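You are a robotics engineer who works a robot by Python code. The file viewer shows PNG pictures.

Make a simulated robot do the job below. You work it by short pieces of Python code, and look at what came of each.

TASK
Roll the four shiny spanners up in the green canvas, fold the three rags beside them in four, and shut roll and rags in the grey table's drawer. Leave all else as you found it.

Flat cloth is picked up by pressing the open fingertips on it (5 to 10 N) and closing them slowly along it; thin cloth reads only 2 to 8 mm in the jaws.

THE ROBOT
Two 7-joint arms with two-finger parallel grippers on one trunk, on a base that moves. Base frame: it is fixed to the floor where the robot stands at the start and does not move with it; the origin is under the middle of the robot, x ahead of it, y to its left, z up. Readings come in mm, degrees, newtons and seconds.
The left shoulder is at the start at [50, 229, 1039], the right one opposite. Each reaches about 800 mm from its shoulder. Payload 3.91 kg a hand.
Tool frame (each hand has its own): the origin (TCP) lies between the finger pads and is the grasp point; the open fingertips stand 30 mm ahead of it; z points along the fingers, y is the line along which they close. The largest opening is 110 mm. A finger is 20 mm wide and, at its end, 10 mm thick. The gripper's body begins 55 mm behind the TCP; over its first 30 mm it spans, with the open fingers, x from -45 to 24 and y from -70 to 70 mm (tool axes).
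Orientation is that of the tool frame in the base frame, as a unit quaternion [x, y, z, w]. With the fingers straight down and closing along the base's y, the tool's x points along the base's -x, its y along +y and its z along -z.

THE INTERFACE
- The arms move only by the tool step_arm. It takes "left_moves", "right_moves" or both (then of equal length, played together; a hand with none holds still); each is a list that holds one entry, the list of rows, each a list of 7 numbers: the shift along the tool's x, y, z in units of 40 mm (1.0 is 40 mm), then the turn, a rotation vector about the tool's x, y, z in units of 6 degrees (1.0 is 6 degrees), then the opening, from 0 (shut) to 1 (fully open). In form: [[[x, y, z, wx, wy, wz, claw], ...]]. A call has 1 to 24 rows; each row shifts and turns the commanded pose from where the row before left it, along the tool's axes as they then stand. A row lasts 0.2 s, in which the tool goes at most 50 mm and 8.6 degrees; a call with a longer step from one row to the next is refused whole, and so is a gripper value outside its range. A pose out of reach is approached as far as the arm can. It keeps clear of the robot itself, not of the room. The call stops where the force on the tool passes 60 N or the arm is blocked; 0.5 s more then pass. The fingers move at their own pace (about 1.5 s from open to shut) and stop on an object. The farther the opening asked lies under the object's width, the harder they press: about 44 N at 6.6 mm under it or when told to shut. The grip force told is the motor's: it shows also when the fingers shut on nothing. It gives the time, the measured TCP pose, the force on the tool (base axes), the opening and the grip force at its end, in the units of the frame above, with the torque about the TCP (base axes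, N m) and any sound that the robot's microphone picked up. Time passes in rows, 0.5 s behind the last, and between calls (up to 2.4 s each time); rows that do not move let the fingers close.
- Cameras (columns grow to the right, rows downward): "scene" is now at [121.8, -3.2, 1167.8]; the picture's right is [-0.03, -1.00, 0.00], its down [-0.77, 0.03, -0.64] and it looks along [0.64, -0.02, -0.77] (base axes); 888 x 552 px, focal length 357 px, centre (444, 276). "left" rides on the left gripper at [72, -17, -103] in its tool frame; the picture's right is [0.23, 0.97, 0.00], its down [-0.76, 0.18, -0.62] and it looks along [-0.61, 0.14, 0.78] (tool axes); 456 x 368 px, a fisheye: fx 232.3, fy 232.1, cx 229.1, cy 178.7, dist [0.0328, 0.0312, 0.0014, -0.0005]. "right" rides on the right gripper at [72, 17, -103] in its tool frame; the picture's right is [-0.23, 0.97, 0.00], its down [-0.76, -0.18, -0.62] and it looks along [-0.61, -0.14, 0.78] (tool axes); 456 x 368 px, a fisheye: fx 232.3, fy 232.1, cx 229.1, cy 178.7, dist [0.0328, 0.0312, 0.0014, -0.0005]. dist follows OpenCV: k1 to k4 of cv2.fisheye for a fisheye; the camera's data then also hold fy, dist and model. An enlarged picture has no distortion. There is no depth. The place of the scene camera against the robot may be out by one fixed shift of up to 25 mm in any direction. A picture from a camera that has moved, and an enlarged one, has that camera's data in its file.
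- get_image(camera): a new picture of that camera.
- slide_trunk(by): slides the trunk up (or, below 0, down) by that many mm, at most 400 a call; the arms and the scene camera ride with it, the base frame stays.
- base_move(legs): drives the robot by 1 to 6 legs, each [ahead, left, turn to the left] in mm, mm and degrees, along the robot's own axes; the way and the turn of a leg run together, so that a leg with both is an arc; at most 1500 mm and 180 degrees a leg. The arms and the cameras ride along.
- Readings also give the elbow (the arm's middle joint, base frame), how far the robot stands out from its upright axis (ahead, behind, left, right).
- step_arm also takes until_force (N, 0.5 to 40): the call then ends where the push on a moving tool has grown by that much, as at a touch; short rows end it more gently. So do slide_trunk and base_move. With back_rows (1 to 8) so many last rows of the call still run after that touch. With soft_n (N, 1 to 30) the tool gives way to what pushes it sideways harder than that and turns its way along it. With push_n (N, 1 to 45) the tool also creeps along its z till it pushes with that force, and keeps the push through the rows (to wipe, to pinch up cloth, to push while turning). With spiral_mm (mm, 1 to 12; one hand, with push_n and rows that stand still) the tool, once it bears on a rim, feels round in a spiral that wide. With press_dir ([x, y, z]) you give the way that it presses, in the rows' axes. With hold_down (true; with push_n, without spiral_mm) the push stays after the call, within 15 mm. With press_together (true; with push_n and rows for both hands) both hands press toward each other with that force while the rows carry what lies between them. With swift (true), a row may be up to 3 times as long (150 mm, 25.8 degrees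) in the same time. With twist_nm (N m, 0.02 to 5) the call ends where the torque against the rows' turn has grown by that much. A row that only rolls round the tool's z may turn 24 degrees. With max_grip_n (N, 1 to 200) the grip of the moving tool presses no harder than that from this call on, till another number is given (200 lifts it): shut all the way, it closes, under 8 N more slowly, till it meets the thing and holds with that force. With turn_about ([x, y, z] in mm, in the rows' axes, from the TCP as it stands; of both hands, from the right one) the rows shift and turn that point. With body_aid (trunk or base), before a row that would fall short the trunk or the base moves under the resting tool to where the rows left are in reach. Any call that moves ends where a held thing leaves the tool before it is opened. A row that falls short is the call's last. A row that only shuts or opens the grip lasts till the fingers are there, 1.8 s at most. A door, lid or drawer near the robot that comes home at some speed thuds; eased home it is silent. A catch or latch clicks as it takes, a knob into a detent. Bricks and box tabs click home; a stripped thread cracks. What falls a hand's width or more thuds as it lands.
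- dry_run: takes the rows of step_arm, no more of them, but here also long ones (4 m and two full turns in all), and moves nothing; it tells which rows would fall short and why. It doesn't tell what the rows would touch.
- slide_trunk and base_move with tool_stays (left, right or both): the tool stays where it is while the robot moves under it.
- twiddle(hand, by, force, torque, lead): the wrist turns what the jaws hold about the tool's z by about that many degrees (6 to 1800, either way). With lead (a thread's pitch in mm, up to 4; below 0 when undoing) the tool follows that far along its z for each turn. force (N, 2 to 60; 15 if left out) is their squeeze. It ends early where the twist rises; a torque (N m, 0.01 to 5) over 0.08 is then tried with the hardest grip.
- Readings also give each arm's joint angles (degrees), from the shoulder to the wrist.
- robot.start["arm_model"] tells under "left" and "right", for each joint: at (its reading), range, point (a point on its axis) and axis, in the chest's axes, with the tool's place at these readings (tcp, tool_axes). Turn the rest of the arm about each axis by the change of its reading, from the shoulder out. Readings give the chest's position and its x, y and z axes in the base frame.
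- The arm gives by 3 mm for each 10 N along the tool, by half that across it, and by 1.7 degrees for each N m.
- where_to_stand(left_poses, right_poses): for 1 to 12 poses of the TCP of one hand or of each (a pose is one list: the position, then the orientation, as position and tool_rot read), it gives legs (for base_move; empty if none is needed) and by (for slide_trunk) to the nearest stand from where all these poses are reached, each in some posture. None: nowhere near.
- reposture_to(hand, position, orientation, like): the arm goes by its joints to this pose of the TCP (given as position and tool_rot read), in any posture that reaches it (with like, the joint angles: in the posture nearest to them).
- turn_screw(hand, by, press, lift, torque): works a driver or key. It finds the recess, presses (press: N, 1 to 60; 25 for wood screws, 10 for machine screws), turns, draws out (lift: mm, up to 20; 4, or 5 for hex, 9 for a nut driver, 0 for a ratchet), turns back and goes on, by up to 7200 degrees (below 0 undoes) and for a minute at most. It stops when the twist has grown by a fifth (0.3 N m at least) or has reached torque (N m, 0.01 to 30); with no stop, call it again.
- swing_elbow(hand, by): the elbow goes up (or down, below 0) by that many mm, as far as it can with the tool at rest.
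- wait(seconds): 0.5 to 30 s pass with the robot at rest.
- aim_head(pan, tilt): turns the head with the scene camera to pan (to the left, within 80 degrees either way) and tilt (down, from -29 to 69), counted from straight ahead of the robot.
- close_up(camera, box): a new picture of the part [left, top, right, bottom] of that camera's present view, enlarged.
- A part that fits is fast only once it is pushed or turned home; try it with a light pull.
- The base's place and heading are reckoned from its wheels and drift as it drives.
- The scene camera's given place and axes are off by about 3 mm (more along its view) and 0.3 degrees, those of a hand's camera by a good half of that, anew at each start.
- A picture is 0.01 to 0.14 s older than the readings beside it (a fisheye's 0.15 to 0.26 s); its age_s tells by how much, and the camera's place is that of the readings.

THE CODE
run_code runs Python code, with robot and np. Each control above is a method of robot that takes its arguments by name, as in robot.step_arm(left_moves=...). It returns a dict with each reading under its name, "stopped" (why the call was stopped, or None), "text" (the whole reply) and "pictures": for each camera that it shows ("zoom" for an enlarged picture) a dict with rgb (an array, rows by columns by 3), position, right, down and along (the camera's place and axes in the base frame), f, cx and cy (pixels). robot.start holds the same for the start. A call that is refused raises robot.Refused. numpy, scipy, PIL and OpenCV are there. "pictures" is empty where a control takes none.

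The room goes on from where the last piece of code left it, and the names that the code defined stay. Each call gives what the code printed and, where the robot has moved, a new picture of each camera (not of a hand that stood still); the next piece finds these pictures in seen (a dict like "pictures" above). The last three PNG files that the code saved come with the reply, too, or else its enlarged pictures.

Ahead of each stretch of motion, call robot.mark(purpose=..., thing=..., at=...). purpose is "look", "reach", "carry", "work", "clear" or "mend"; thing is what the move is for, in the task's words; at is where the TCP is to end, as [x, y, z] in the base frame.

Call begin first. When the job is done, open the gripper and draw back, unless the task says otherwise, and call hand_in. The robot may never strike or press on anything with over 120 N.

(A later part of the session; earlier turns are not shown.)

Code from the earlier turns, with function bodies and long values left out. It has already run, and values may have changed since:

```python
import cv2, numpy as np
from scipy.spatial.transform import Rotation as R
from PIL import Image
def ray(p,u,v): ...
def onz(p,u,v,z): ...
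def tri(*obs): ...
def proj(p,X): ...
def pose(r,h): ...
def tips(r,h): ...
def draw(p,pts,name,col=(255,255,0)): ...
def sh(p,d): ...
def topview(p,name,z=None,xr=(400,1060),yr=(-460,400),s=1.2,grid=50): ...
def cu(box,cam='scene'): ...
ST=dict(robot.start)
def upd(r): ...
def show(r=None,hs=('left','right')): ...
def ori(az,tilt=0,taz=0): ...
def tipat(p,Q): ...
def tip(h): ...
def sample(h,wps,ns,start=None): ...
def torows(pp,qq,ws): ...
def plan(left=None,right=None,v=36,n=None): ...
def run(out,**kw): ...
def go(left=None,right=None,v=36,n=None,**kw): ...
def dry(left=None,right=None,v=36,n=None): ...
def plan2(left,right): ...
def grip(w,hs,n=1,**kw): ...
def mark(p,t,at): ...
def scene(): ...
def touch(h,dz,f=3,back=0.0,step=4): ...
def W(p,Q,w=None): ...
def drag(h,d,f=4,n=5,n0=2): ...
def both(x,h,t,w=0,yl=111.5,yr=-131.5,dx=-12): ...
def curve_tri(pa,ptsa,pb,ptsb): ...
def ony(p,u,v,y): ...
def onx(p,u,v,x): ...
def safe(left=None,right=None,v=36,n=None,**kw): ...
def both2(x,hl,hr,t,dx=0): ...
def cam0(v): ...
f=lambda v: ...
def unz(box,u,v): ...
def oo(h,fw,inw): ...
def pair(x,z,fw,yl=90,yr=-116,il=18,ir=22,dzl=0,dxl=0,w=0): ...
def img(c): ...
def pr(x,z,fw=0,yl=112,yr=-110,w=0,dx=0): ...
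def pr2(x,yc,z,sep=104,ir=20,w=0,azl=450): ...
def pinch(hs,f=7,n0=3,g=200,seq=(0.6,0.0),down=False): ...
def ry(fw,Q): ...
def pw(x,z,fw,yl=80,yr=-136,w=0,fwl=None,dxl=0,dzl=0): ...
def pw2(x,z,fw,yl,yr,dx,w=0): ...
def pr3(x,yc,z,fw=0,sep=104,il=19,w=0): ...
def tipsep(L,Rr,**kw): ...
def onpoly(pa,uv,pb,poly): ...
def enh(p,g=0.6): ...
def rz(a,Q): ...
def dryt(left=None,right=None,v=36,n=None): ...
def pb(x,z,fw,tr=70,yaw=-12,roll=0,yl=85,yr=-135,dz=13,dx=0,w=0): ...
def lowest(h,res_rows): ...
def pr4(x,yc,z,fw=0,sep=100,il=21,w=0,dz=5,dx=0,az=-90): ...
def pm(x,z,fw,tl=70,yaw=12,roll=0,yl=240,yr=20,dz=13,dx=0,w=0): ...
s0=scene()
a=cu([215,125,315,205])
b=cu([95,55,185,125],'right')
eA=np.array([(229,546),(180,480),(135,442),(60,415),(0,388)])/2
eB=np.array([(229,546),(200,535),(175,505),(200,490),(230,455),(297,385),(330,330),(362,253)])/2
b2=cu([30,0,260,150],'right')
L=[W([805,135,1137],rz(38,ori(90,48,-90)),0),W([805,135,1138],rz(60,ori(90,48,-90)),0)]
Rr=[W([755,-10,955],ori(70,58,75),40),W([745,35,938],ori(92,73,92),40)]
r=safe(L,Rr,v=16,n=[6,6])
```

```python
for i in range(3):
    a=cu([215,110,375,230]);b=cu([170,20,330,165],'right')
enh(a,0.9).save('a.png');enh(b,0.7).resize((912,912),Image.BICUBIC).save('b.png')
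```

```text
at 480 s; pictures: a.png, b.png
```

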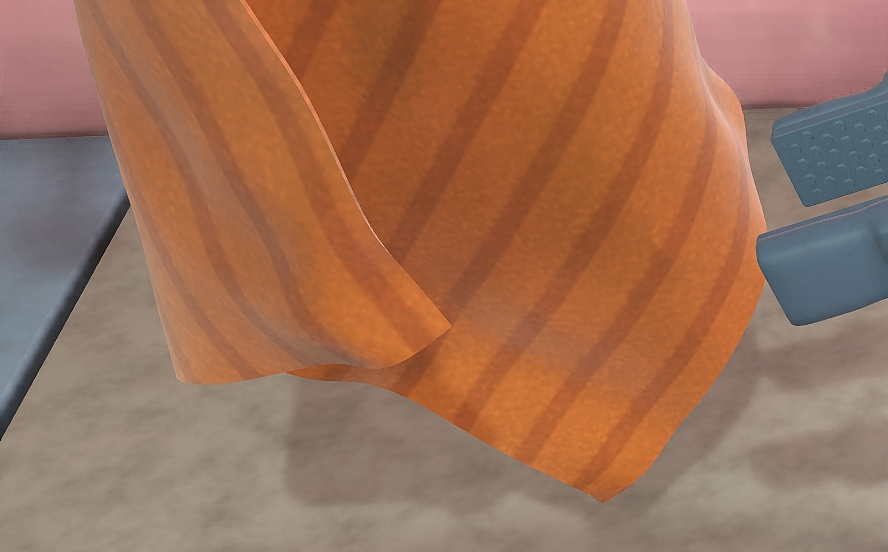

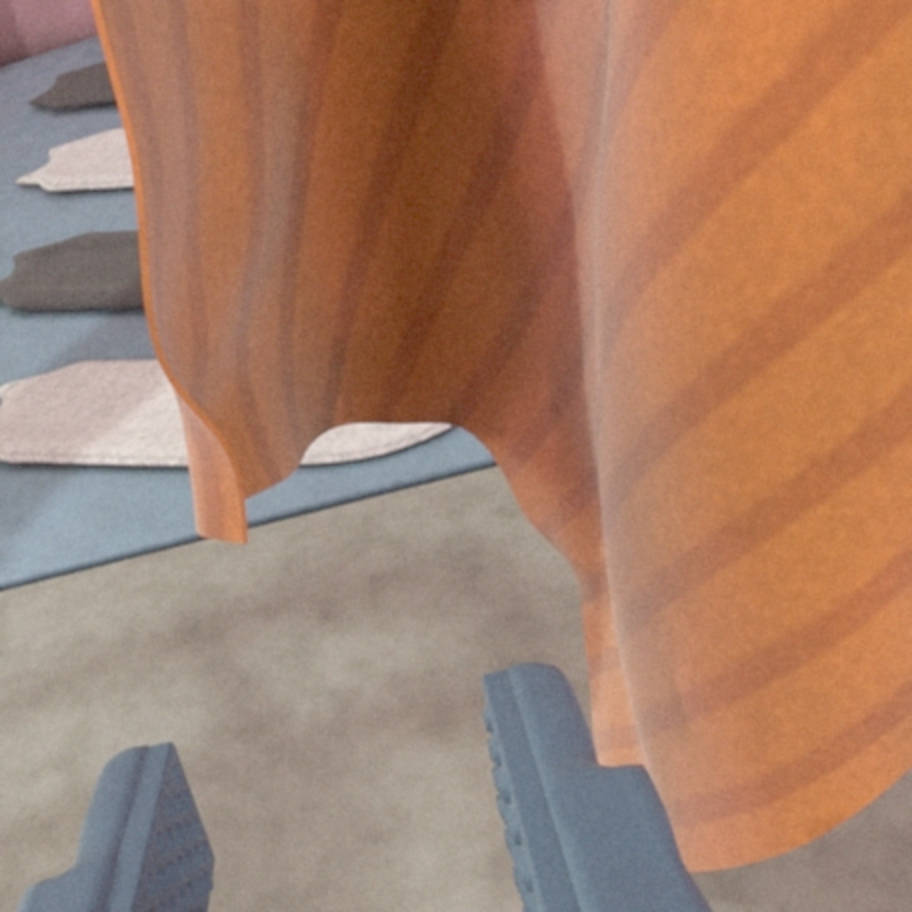

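```python
print('K1',tri((a,452,326),(b,246/2,543/2)))
eA=np.array([(246,543),(240,490),(215,430),(165,370),(143,290),(135,170),(95,0)])/2
for uv in [(400,268),(355,195),(305,95)]: print('A',onpoly(a,uv,b,eA))
print('B',tri((a,385,368),(b,198/2,535/2)))
a=cu([215,110,375,230]);b=cu([170,20,330,165],'right')
enh(a,0.9).save('a.png');enh(b,0.7).resize((912,912),Image.BICUBIC).save('b.png')
```

```text
K1 (array([728.2, 115.5, 921.9]), [1.5, 1.5])
A (array([727. , 122.5, 940.3]), np.float64(0.3))
A (array([722.1, 123.7, 961.9]), np.float64(0.4))
A (array([726.7, 127.9, 982.5]), np.float64(0.1))
B (array([716.6, 129.2, 917.8]), [2.4, 2.4])
at 480 s; pictures: a.png, b.png
```

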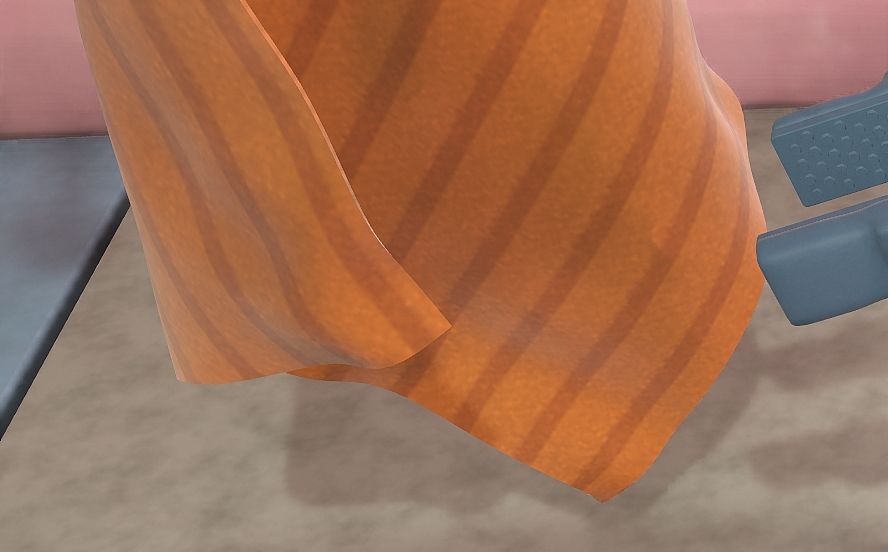

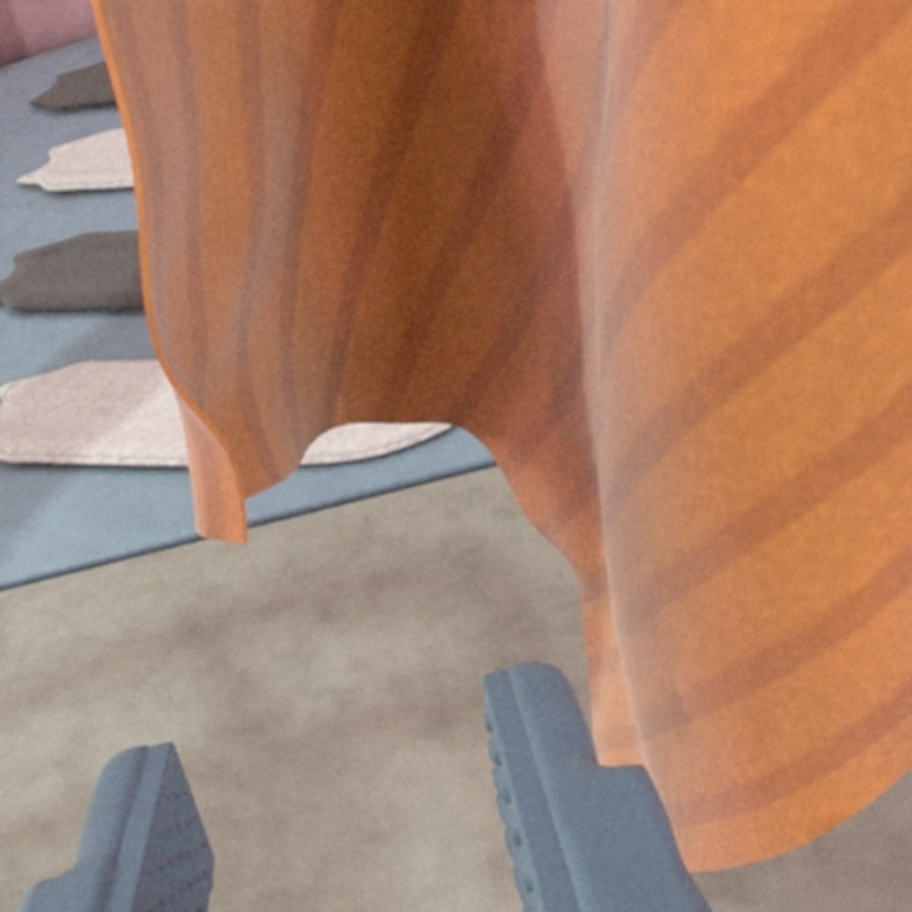

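```python
Rr=[W([722,90,940],ori(87,73,87),40),W([723,141,926],ori(86,73,86),40)]
mark('reach','orange rag',Rr[-1][0])
r=safe(None,Rr,v=18);print(r['left_elbow'],r['right_elbow'])
a=cu([200,110,400,240]);b=cu([140,50,330,220],'right')
enh(a,0.9).save('a.png');enh(b,0.7).resize((684,684),Image.BICUBIC).save('b.png')
```

```text
t 482.2 stopped None
  right [720.8 112.8 935.1] z [0.07, 0.95, -0.29] x [0.02, 0.29, 0.96] F [-1.4 -1.1  0.2] w 39.7 g 0.0 q [79, 20, -84, 94, -69, 23, -33]
  > right joints allow a turn about the tool's z of: [310.0, -140.0]
[443.1, 410.2, 1212.8] [605.2, -350.9, 981.0]
at 483 s; pictures: scene, right, a.png, b.png
```

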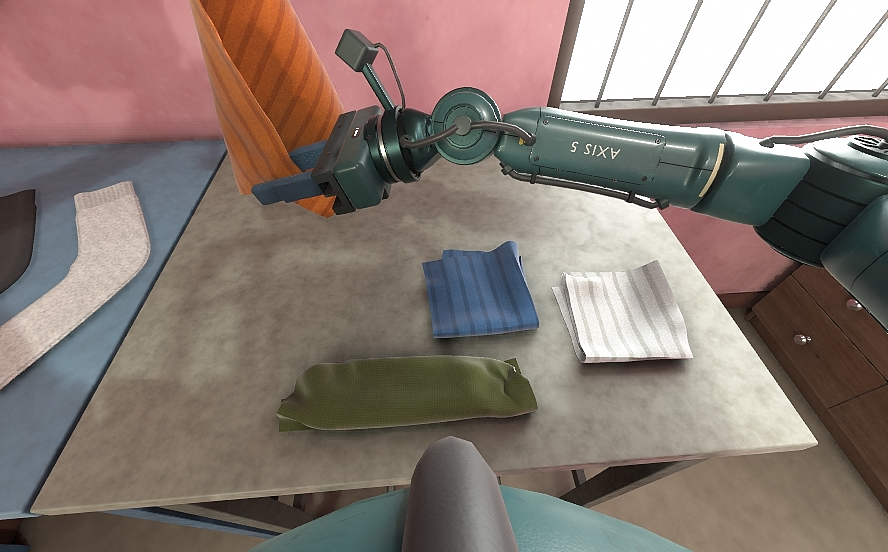

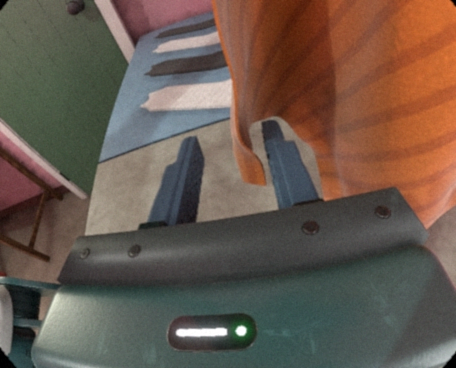

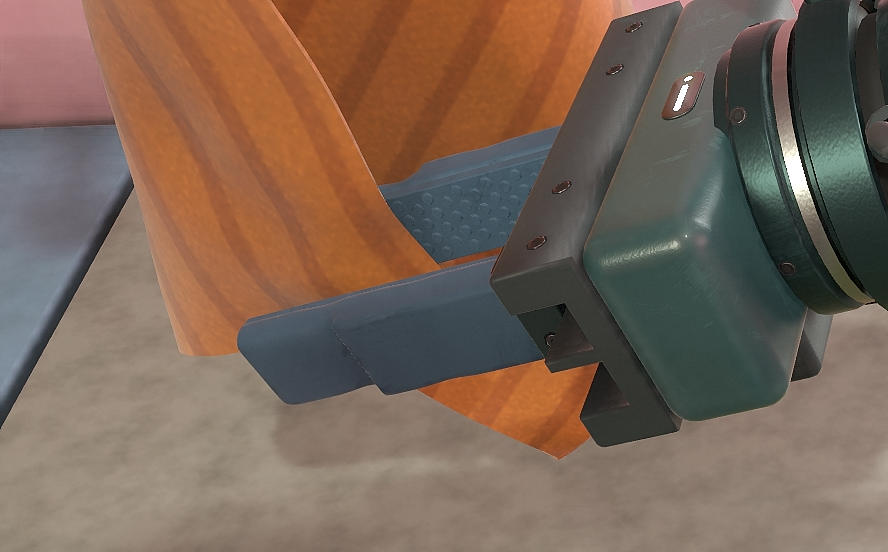

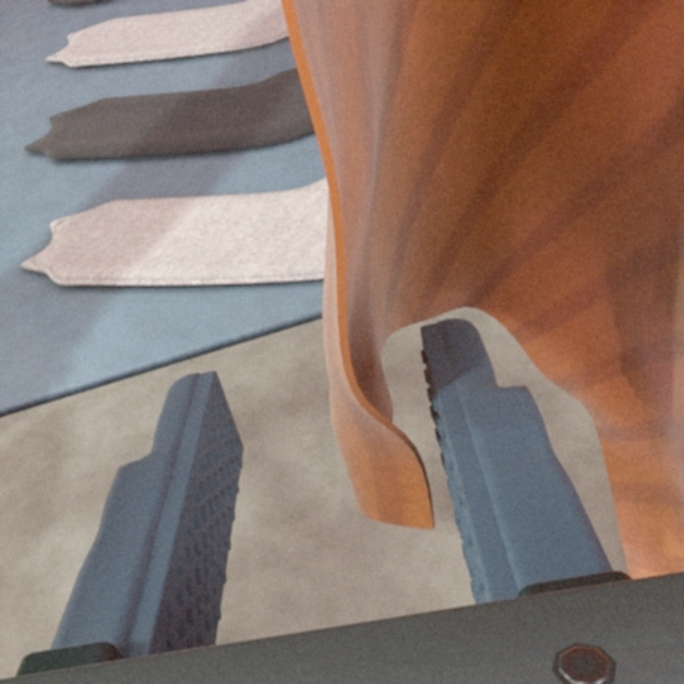

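```python
mark('work','orange rag',(640,25,1070))
grip(0,['right'])
print(tip('left'),tip('right'))
def pv(x,z,fw,yl=254,yr=25,dz=0,dx=0,w=0,azl=266):
    return W([x,yl,z],ry(fw,ori(azl)),w),W([x+dx,yr,z+dz],ry(fw,ori(90)),w)
l3,r3=pv(636,1040,12)
L=[W([745,205,1132],ori(210,30,-5),0),l3]
Rr=[W([680,45,998],ry(6,ori(88,40,88)),0),r3]
res=tipsep(L,Rr,v=24)
print(dryt(L,Rr,v=24))
later=[pv(800,868,0),pv(900,835,20),pv(830,868,27),pv(715,799,40)]
print(dryt(L+[w[0] for w in later],Rr+[w[1] for w in later],v=24))
```

```text
t 483.7 stopped None
  right [720.5 112.7 934.8] z [0.07, 0.95, -0.29] x [0.02, 0.29, 0.96] F [-1.4 -0.9  0.1] w 1.9 g 44.3 q [79, 20, -84, 94, -69, 23, -33]
  > right joints allow a turn about the tool's z of: [310.0, -140.0]
[ 805.3  135.3 1137.5] [722.5 141.3 926. ]
[222. 216. 211. 209. 209. 212. 216. 219. 218. 215. 213. 214. 218. 223.
 229.]
(15, 'every row is in reach')
(41, 'every row is in reach')
at 485 s; pictures: scene, right
```

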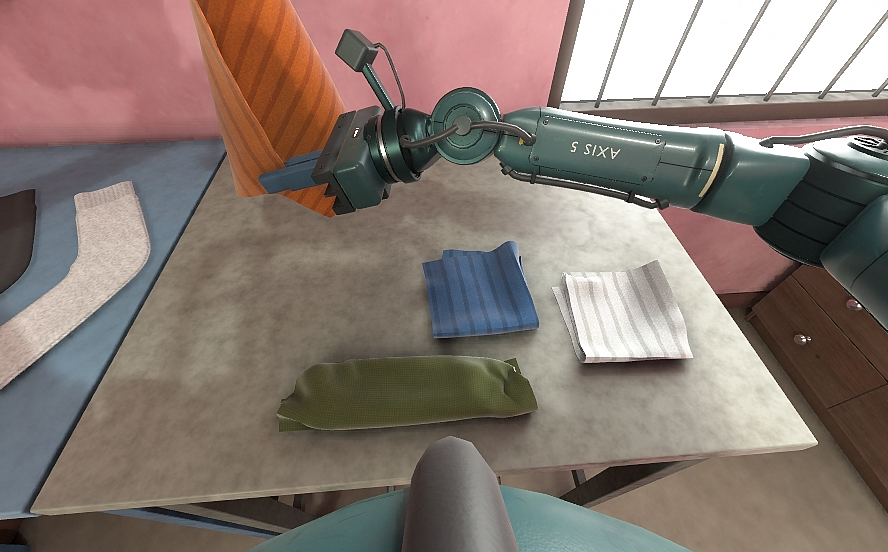

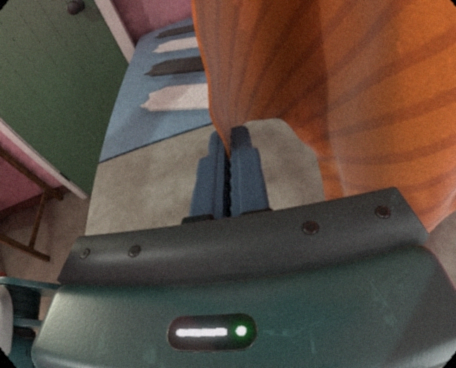

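```python
r=safe(L,Rr,v=24);print(r['left_elbow'],r['right_elbow'])
print(tip('left'),tip('right'))
```

```text
t 488.1 stopped None
  left [ 629.3  252.9 1070.1] z [0.21, 0.01, -0.98] x [-0.06, -1.0, -0.02] F [ 0.  -0.9  0.2] w 1.9 g 43.6 q [150, 64, -116, 115, 116, -98, 135]
  right [ 630.1   24.5 1070. ] z [0.2, -0.0, -0.98] x [0.01, 1.0, 0.0] F [-0.2  0.  -0.3] w 1.9 g 43.8 q [132, 5, -94, 90, -60, 89, -6]
  > left joints allow a turn about the tool's z of: [310.0, -40.0]
  > right joints allow a turn about the tool's z of: [210.0, -170.0]
[395.1, 462.1, 1164.9] [544.0, -272.1, 1241.1]
[ 635.5  253.2 1040.8] [ 636.2   24.5 1040.6]
at 488 s; pictures: scene, right, left
```

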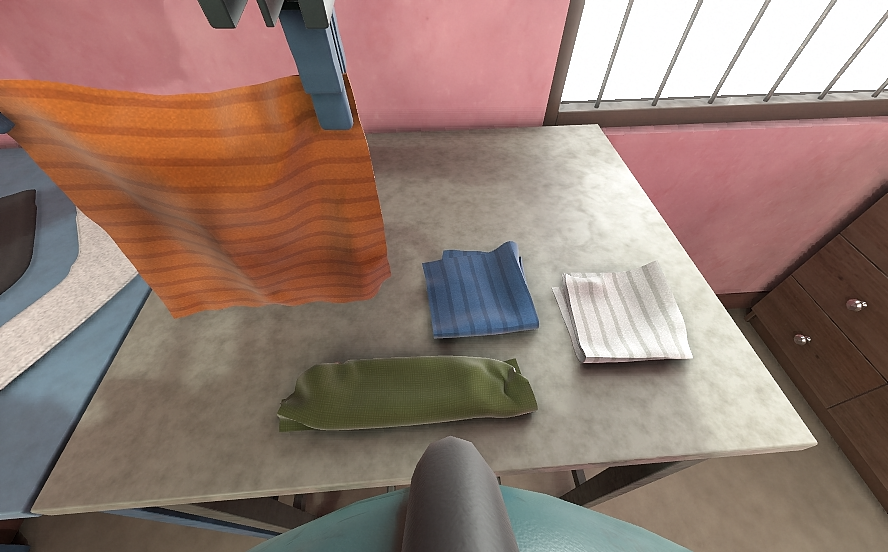

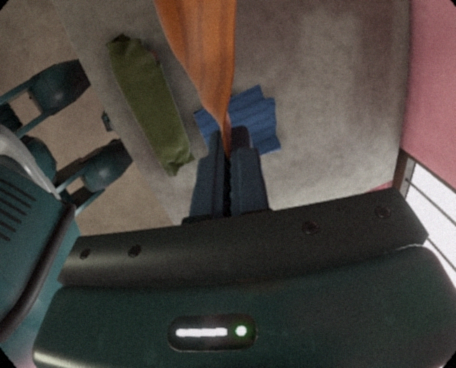

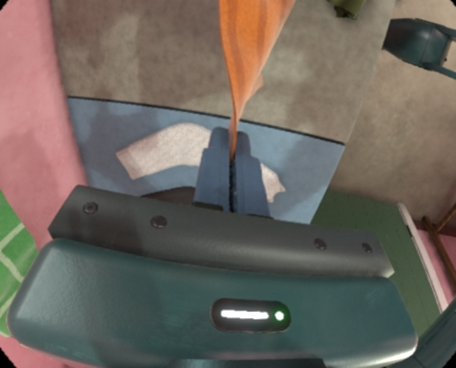

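```python
k=dict(yl=256,yr=24)
wp=[pv(650,1008,10,**k),pv(724,940,6,**k),pv(804,868,4,**k),pv(866,840,12,**k),pv(912,830,22,**k)]
L=[w[0] for w in wp];Rr=[w[1] for w in wp]
mark('work','orange rag',L[-1][0])
r=safe(L,Rr,v=24);print(r['left_elbow'],r['right_elbow'])
print(tip('left'),tip('right'))
s0=scene();topview([s0],'t.png',z=783,xr=(560,1060),yr=(-150,400),s=1.8)
```

```text
t 493.5 stopped None
  left [900.1 254.5 856.3] z [0.37, -0.01, -0.93] x [-0.07, -1.0, -0.01] F [-0.1 -1.  -0.1] w 1.9 g 44.2 q [107, 37, -122, 70, 100, -56, 116]
  right [901.5  25.9 857.7] z [0.38, 0.0, -0.93] x [-0.01, 1.0, 0.0] F [-0.5  0.1 -0.1] w 1.9 g 44.1 q [98, -14, -114, 34, -81, 67, -41]
  > left joints allow a turn about the tool's z of: [290.0, -60.0]
  > right joints allow a turn about the tool's z of: [210.0, -130.0]
[559.0, 367.0, 1100.8] [606.2, -173.1, 1066.1]
[911.1 254.1 828.4] [912.9  26.  829.9]
at 494 s; pictures: scene, right, left, t.png
```

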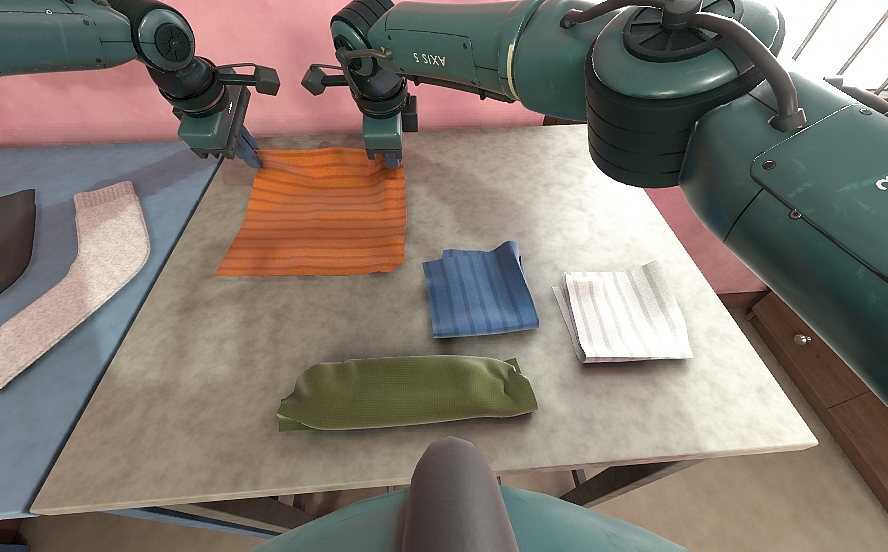

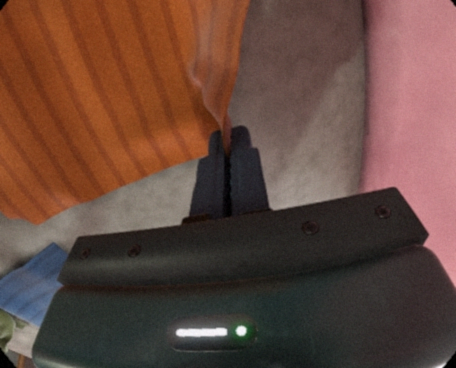

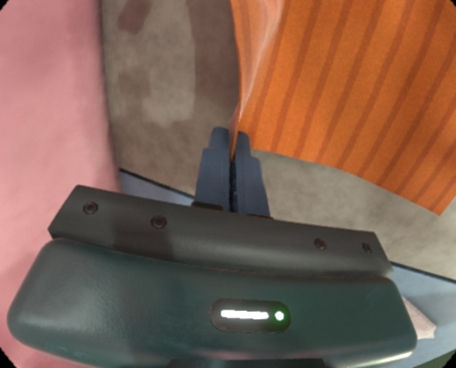

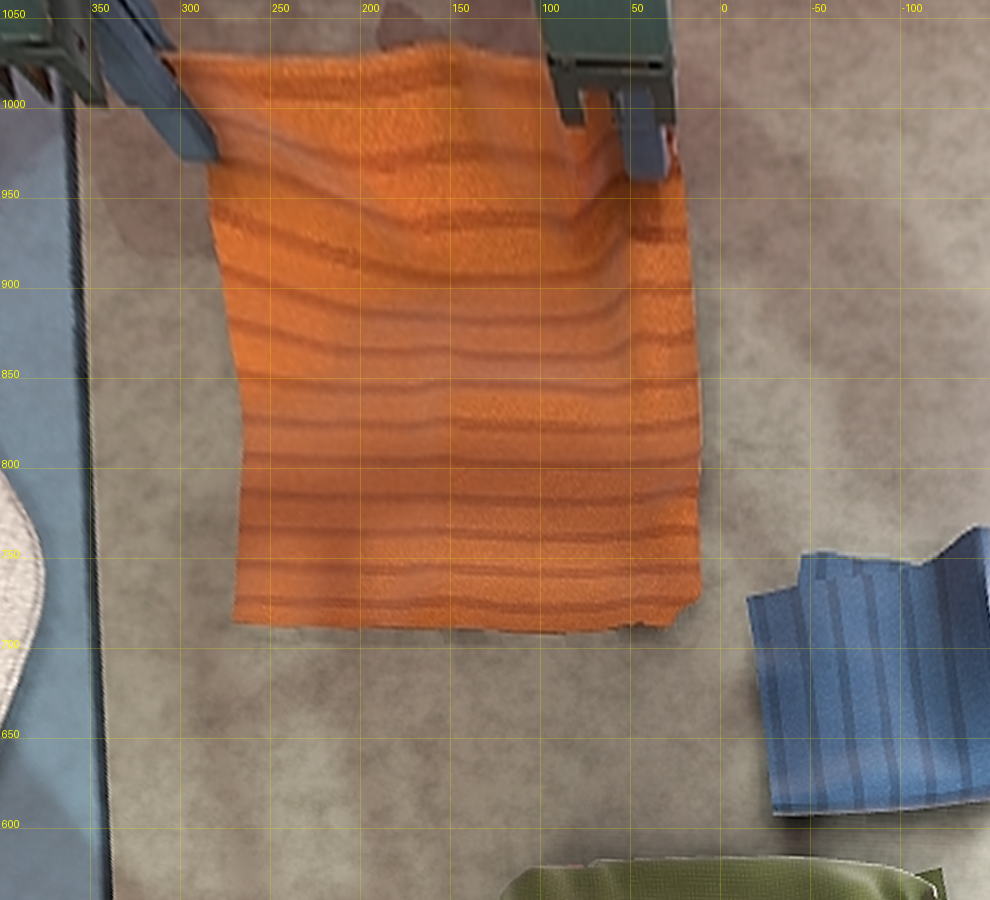

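```python
k=dict(yl=256,yr=25)
wp=[pv(890,858,23,**k),pv(843,868,27,**k),pv(793,847,33,**k),pv(755,818,38,**k),pv(739,799,40,**k)]
L=[w[0] for w in wp];Rr=[w[1] for w in wp]
mark('work','orange rag',L[-1][0])
r=safe(L,Rr,v=20);print(r['left_elbow'],r['right_elbow'])
print(tip('left'),tip('right'))
```

```text
t 496.8 stopped None
  left [720.1 255.4 821.3] z [0.64, 0.0, -0.77] x [-0.05, -1.0, -0.04] F [ 0.5 -1.  -0.2] w 1.9 g 44.4 q [103, 72, -120, 128, 42, -56, 160]
  right [718.5  25.  822.5] z [0.64, -0.0, -0.77] x [-0.0, 1.0, -0.0] F [-0.9  0.2 -0.5] w 1.9 g 44.8 q [116, -8, -126, 102, -113, 61, 31]
  > left joints allow a turn about the tool's z of: [340.0, -10.0]
  > right joints allow a turn about the tool's z of: [180.0, -120.0]
[420.0, 483.0, 1052.1] [588.9, -205.0, 1161.1]
[739.4 255.4 798.3] [737.7  24.9 799.5]
at 497 s; pictures: scene, right, left
```

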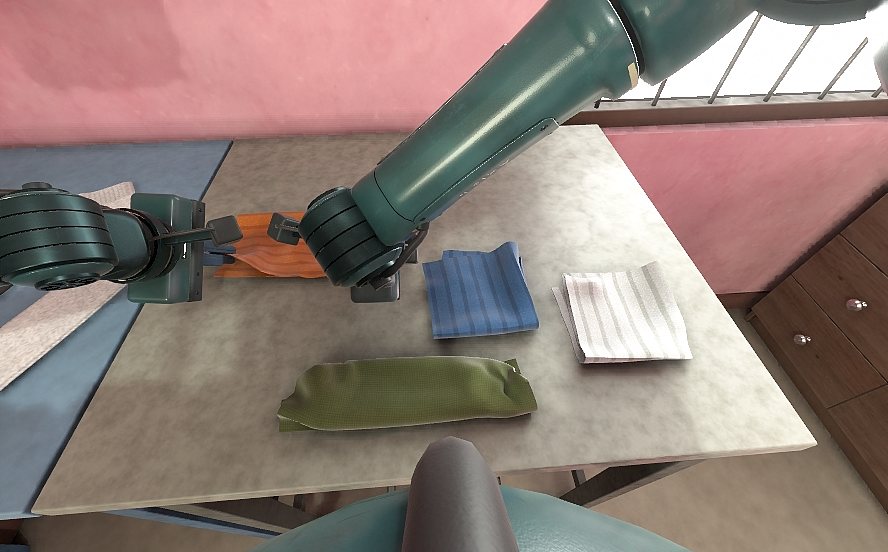

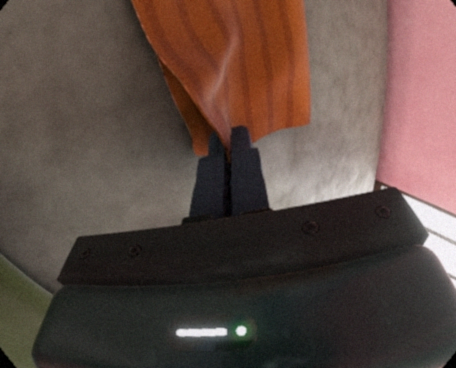

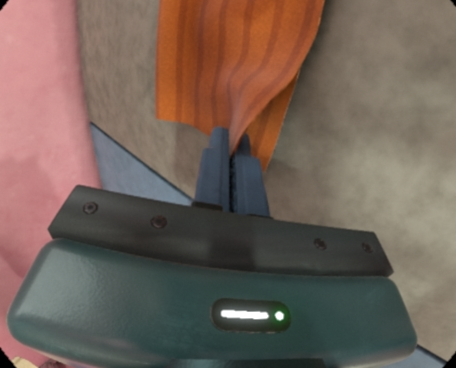

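```python
mark('clear','orange rag',(690,255,910))
grip(14,['left','right'])
Pl,Ql=pose(ST,'left');Pr,Qr=pose(ST,'right')
L=[(Pl-Ql.apply([0,0,38])+[-3,0,0],Ql,14),W([730,245,900],ry(52,ori(266)),50)]
Rr=[(Pr-Qr.apply([0,0,38])+[-3,0,0],Qr,14),W([735,-70,915],ry(12,ori(90,28,90)),44)]
r=safe(L,Rr,v=[18,28]);print(r['left_elbow'],r['right_elbow'])
s0=scene();topview([s0],'t.png',z=785,xr=(650,900),yr=(-60,340),s=2.4)
def FK(h,q):
    m=robot.start['arm_model'][h];Rm=np.eye(3);t=np.zeros(3);pts=[]
    for i in range(7):
        p=np.array(m['point'][i]);pts.append(Rm@p+t)
        Ri=R.from_rotvec(np.radians(q[i]-m['at'][i])*np.array(m['axis'][i])).as_matrix()
        t=t+Rm@(p-Ri@p);Rm=Rm@Ri
    C=np.array(ST['chest position']);A=np.array(ST['chest axes']).T
    return C+A@(Rm@np.array(m['tcp'])+t),A@Rm@np.array(m['tool_axes']).T,[C+A@p for p in pts]
q=r['left_joint angles'];P,M,pts=FK('left',q);print(P,pose(ST,'left')[0],pts[3],r['left_elbow'])
```

```text
t 497.3 stopped None
  left [719.7 255.3 822.3] z [0.65, 0.0, -0.76] x [-0.05, -1.0, -0.05] F [ 0.9 -1.2 -0.2] w 13.9 g 0.0 q [103, 73, -120, 129, 42, -56, 160]
  right [719.2  24.9 822.8] z [0.64, -0.0, -0.77] x [0.0, 1.0, -0.0] F [-1.1  0.3 -0.4] w 13.9 g 0.1 q [116, -8, -126, 102, -113, 61, 31]
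  > left joints allow a turn about the tool's z of: [340.0, -10.0]
  > right joints allow a turn about the tool's z of: [180.0, -120.0]
t 499.6 stopped None
  left [706.6 245.5 918.5] z [0.78, 0.0, -0.62] x [-0.04, -1.0, -0.06] F [ 0.9 -0.8  0. ] w 49.9 g 0.1 q [110, 78, -111, 139, 43, -64, 159]
  right [728.9 -84.4 940.7] z [0.19, 0.47, -0.86] x [-0.1, 0.88, 0.46] F [-0.8 -0.2  0.1] w 44.0 g 0.1 q [116, 36, -110, 106, -68, 51, -30]
  > left joints allow a turn about the tool's z of: [340.0, -10.0]
  > right joints allow a turn about the tool's z of: [230.0, -140.0]
[388.9, 492.0, 1057.1] [548.2, -433.8, 1144.1]
[706.7 245.7 918.4] [706.6 245.5 918.5] [ 388.9  492.9 1056.5] [388.9, 492.0, 1057.1]
at 500 s; pictures: scene, right, left, t.png
```

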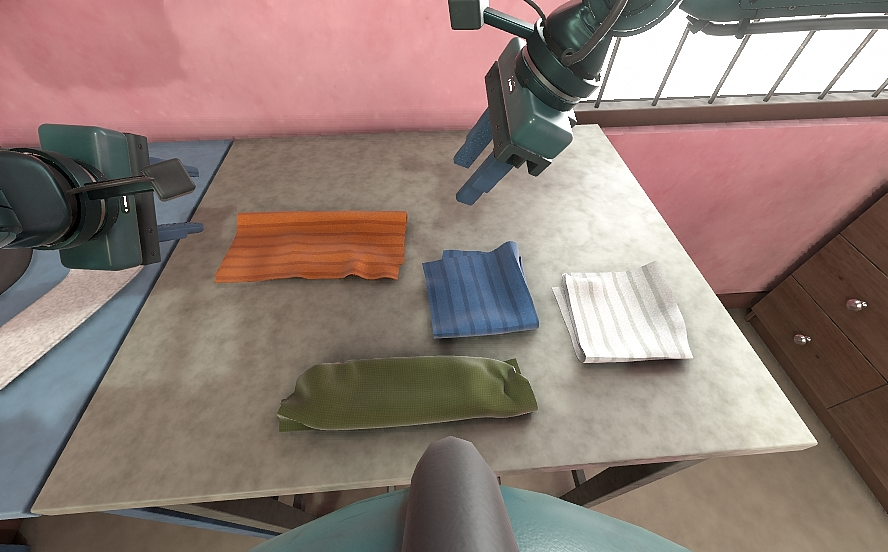

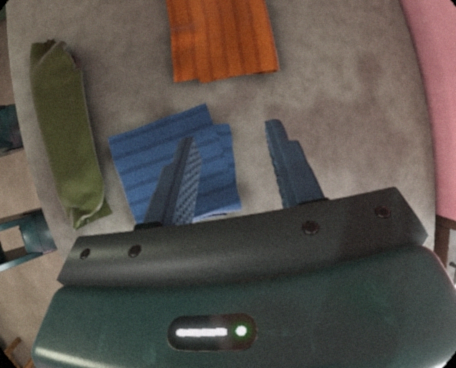

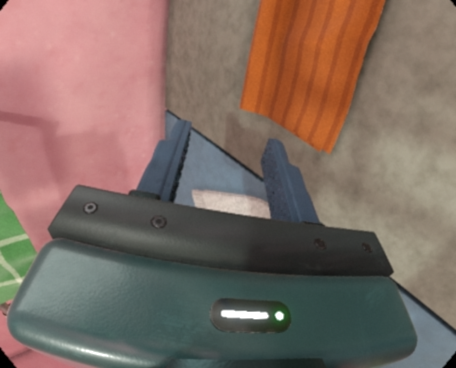

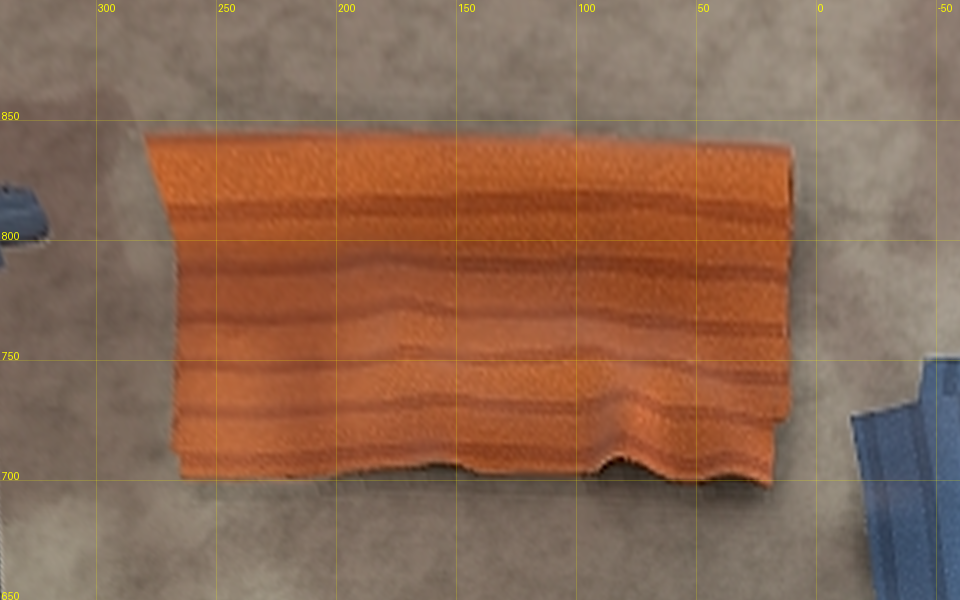

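```python
from scipy.optimize import least_squares
def IK(h,P,Q,like):
    like=np.array(like,float);rg=np.array(robot.start['arm_model'][h]['range'])
    def f(q):
        p,M,_=FK(h,q);return np.concatenate([p-P,200*R.from_matrix(Q.as_matrix().T@M).as_rotvec(),0.02*(q-like)])
    s=least_squares(f,np.clip(like,rg[:,0]+1,rg[:,1]-1),bounds=(rg[:,0],rg[:,1]));return s.x,np.linalg.norm(s.fun[:6])
Ph,Qh,_=W([823,139,858],ori(0,4,0))
q1,e=IK('left',Ph,Qh,[112,22,-115,75,-65,70,50]);print(np.round(q1),e)
q0=np.array(ST['left_joint angles'])
for s in np.linspace(0,1,11):
    P,M,pts=FK('left',q0+(q1-q0)*s);print(np.round(P+M[:,2]*30),np.round(pts[3]),np.round(P+M@[72,-17,-103]))
```

```text
[ 113.   28. -120.   77.  -69.   74.   42.] 0.0011510306749617314
[730. 246. 900.] [ 389.  493. 1056.] [633. 172. 991.]
[784. 209. 941.] [ 413.  485. 1066.] [651. 156. 994.]
[817. 164. 978.] [ 437.  474. 1075.] [666. 146. 987.]
[ 831.  116. 1002.] [ 460.  461. 1084.] [684. 143. 975.]
[ 830.   71. 1008.] [ 481.  447. 1093.] [707. 147. 962.]
[821.  35. 994.] [ 501.  430. 1101.] [736. 155. 953.]
[809.  16. 963.] [ 519.  411. 1109.] [770. 163. 951.]
[802.  19. 924.] [ 536.  391. 1116.] [804. 168. 956.]
[802.  43. 886.] [ 551.  369. 1123.] [836. 167. 967.]
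[810.  86. 861.] [ 564.  346. 1130.] [864. 163. 981.]
[823. 139. 858.] [ 576.  321. 1135.] [886. 156. 996.]
at 500 s; pictures: none, as the robot has not moved
```

```python
mark('reach','orange rag',Ph)
r=upd(robot.reposture_to(hand='left',position=[float(v) for v in Ph],orientation=[float(v) for v in Qh.as_quat()],like=[float(v) for v in q1]));show(r,['left']);print(r['left_elbow'])
pL=img('left');s0=scene();topview([pL],'t.png',z=792,xr=(700,900),yr=(-20,300),s=3,grid=25)
```

```text
t 503.3 stopped None
  left [821.3 139.6 888.1] z [0.07, 0.0, -1.0] x [1.0, -0.0, 0.07] F [ 0.  -0.7  0. ] w 49.9 g 0.1 q [112, 28, -118, 77, -70, 75, 43]
[576.0, 323.0, 1131.0]
at 503 s; pictures: scene, left, t.png
```

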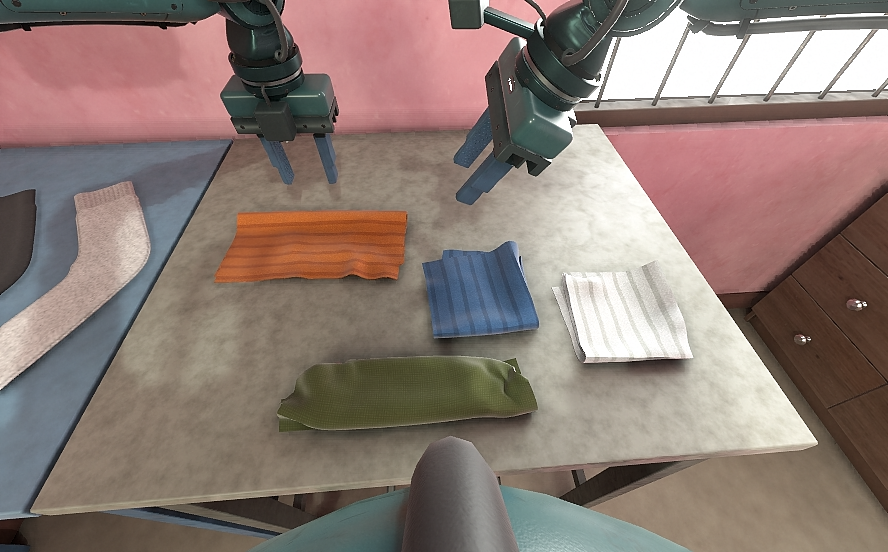

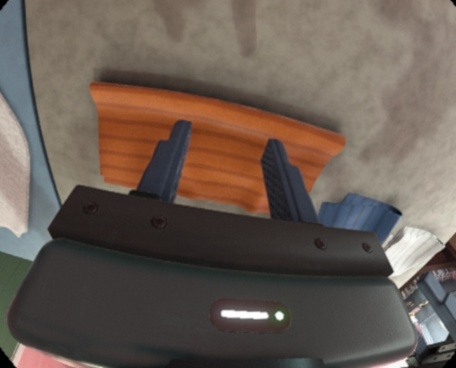

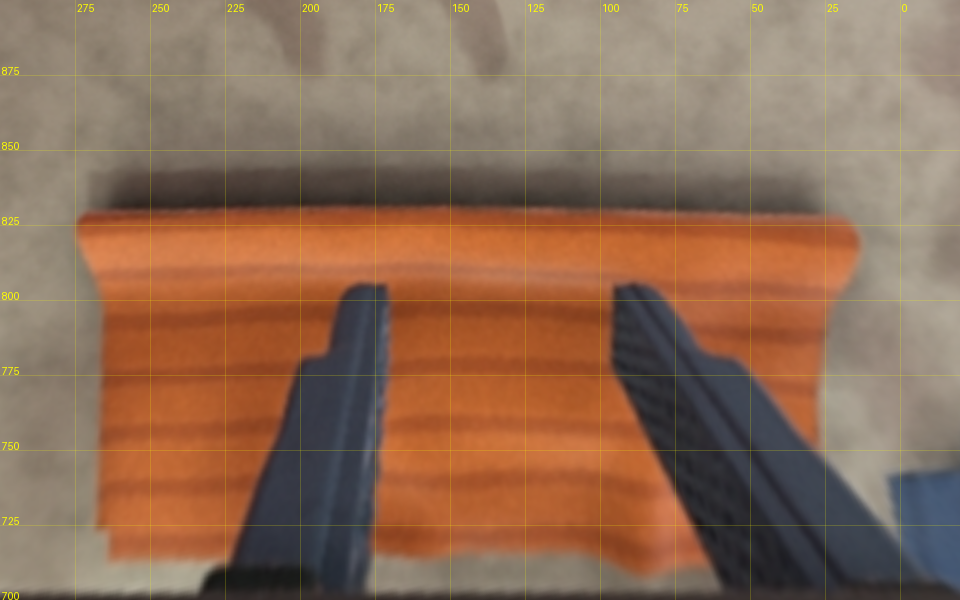

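```python
mark('reach','orange rag',(822,143,813))
go([W([824,143,797],ori(0,4,0),50)],None,v=22)
touch('left',22,f=3,step=4)
mark('work','orange rag',(822,143,812))
pinch(['left'],f=7)
a=cu([200,160,440,310]);Image.fromarray(a['rgb']).save('a.png')
```

```text
t 504.3 stopped None
  left [821.8 142.5 825.7] z [0.06, 0.0, -1.0] x [1.0, -0.0, 0.06] F [ 0.4 -0.9  0. ] w 49.9 g 0.0 q [106, 28, -120, 77, -74, 70, 43]
  > left joints allow a turn about the tool's z of: [210.0, -130.0]
t 505.9 stopped stopped in row 5 (left hand): the force on the tool changed by as much as was asked; the commanded pose now lies on the row's line, as far along as the tool got
  left [821.8 142.1 812.6] z [0.06, 0.0, -1.0] x [1.0, -0.0, 0.06] F [-0.1 -1.1  1.1] w 49.9 g 0.2 q [104, 28, -120, 77, -74, 68, 44]
  > left joints allow a turn about the tool's z of: [210.0, -130.0]
  > stopped in row 5 (left hand): the force on the tool changed by as much as was asked; the commanded pose now lies on the row's line, as far along as the tool got
t 512.5 stopped None
  left [822.  141.4 812.8] z [0.07, -0.0, -1.0] x [1.0, 0.0, 0.07] F [ 1.  -0.4  7. ] w 3.4 g 9.4 q [104, 28, -120, 77, -75, 68, 44]
  > left joints allow a turn about the tool's z of: [210.0, -130.0]
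at 512 s; pictures: scene, left, a.png
```

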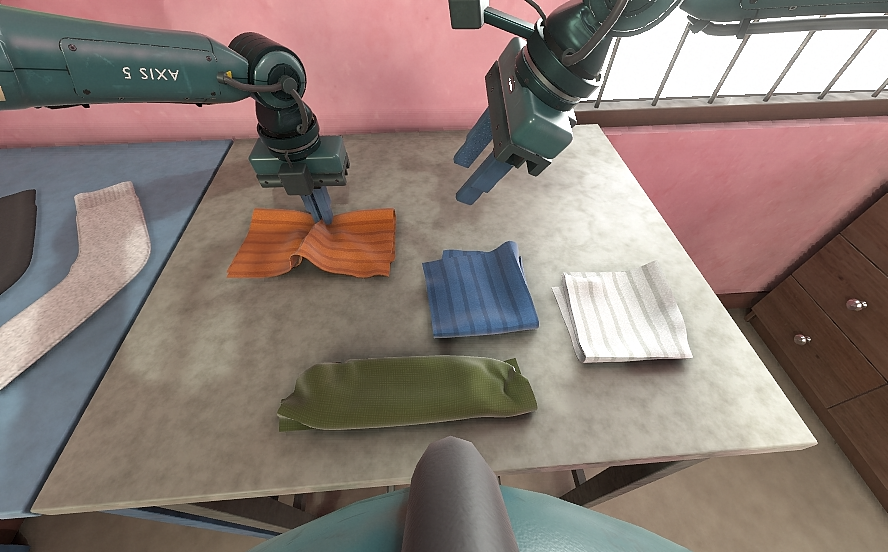

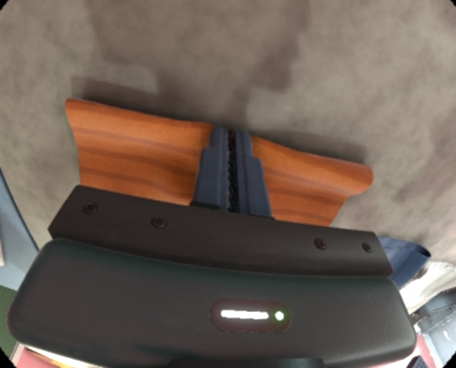

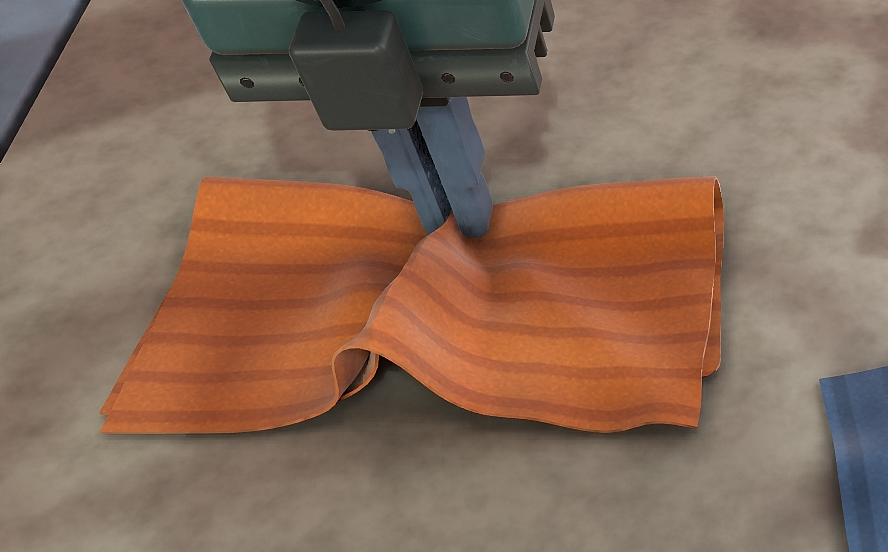

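```python
L=[W([822,145,880],ori(8,4,0),0),W([808,165,960],ori(45,3,0),0),W([792,178,978],ori(90,0,0),0)]
Rr=[W([745,-55,925],ry(9,ori(90,32,90)),46),W([768,-20,935],ry(4,ori(90,38,90)),46),W([785,5,940],ori(90,40,90),46)]
mark('work','orange rag',L[-1][0])
r=safe(L,Rr,v=26);print(r['left_elbow'],r['right_elbow'])
```

```text
t 515.9 stopped None
  left [ 791.9  178.1 1004. ] z [-0.01, 0.0, -1.0] x [-0.0, 1.0, 0.0] F [ 0.1 -1.1  0.2] w 2.8 g 7.1 q [127, 30, -123, 75, -56, 88, 125]
  right [785.3 -13.5 962.6] z [-0.0, 0.65, -0.76] x [-0.0, 0.76, 0.65] F [-0.8 -0.6  0.2] w 46.8 g 0.0 q [104, 23, -98, 79, -51, 58, -43]
  > left joints allow a turn about the tool's z of: [300.0, -50.0]
  > right joints allow a turn about the tool's z of: [250.0, -130.0]
[537.0, 335.1, 1194.0] [596.1, -370.0, 1104.0]
at 516 s; pictures: scene, right, left
```

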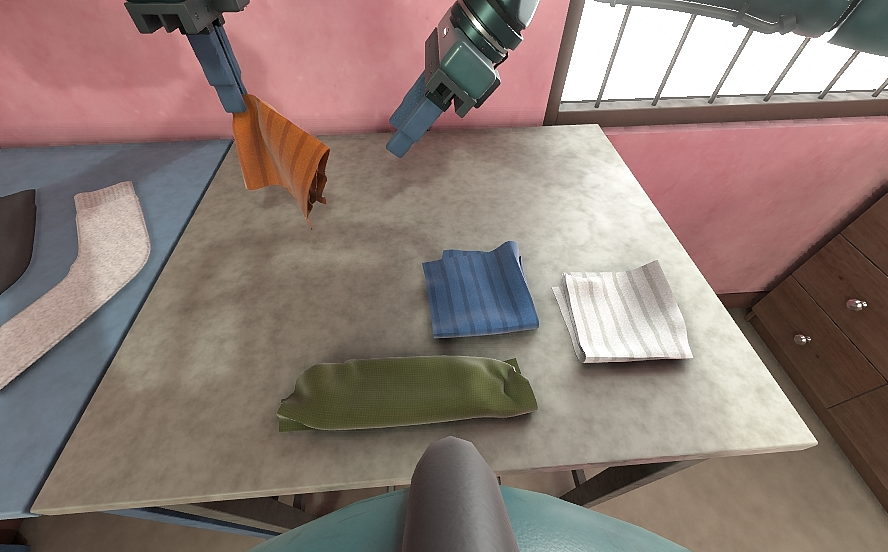

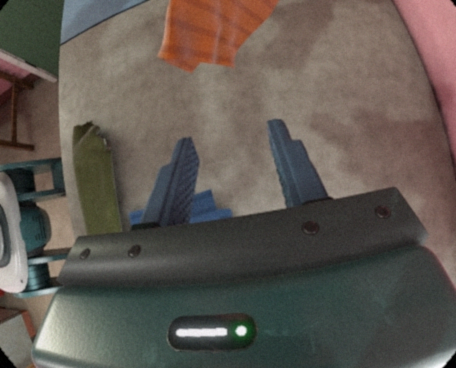

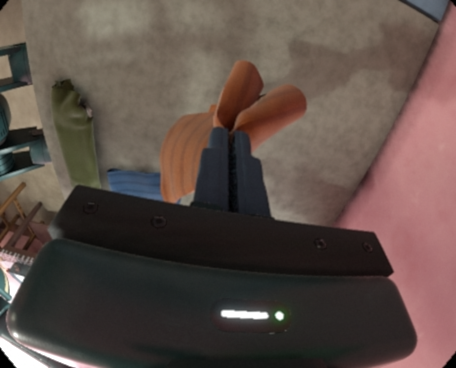

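```python
a=cu([170,50,410,260]);enh(a,0.9).save('a.png')
b=cu([130,0,340,190],'right');enh(b,0.7).resize((684,684),Image.BICUBIC).save('b.png')
c=cu([130,20,340,210],'left');enh(c,0.7).resize((684,684),Image.BICUBIC).save('c.png')
```

```text
at 517 s; pictures: a.png, b.png, c.png
```

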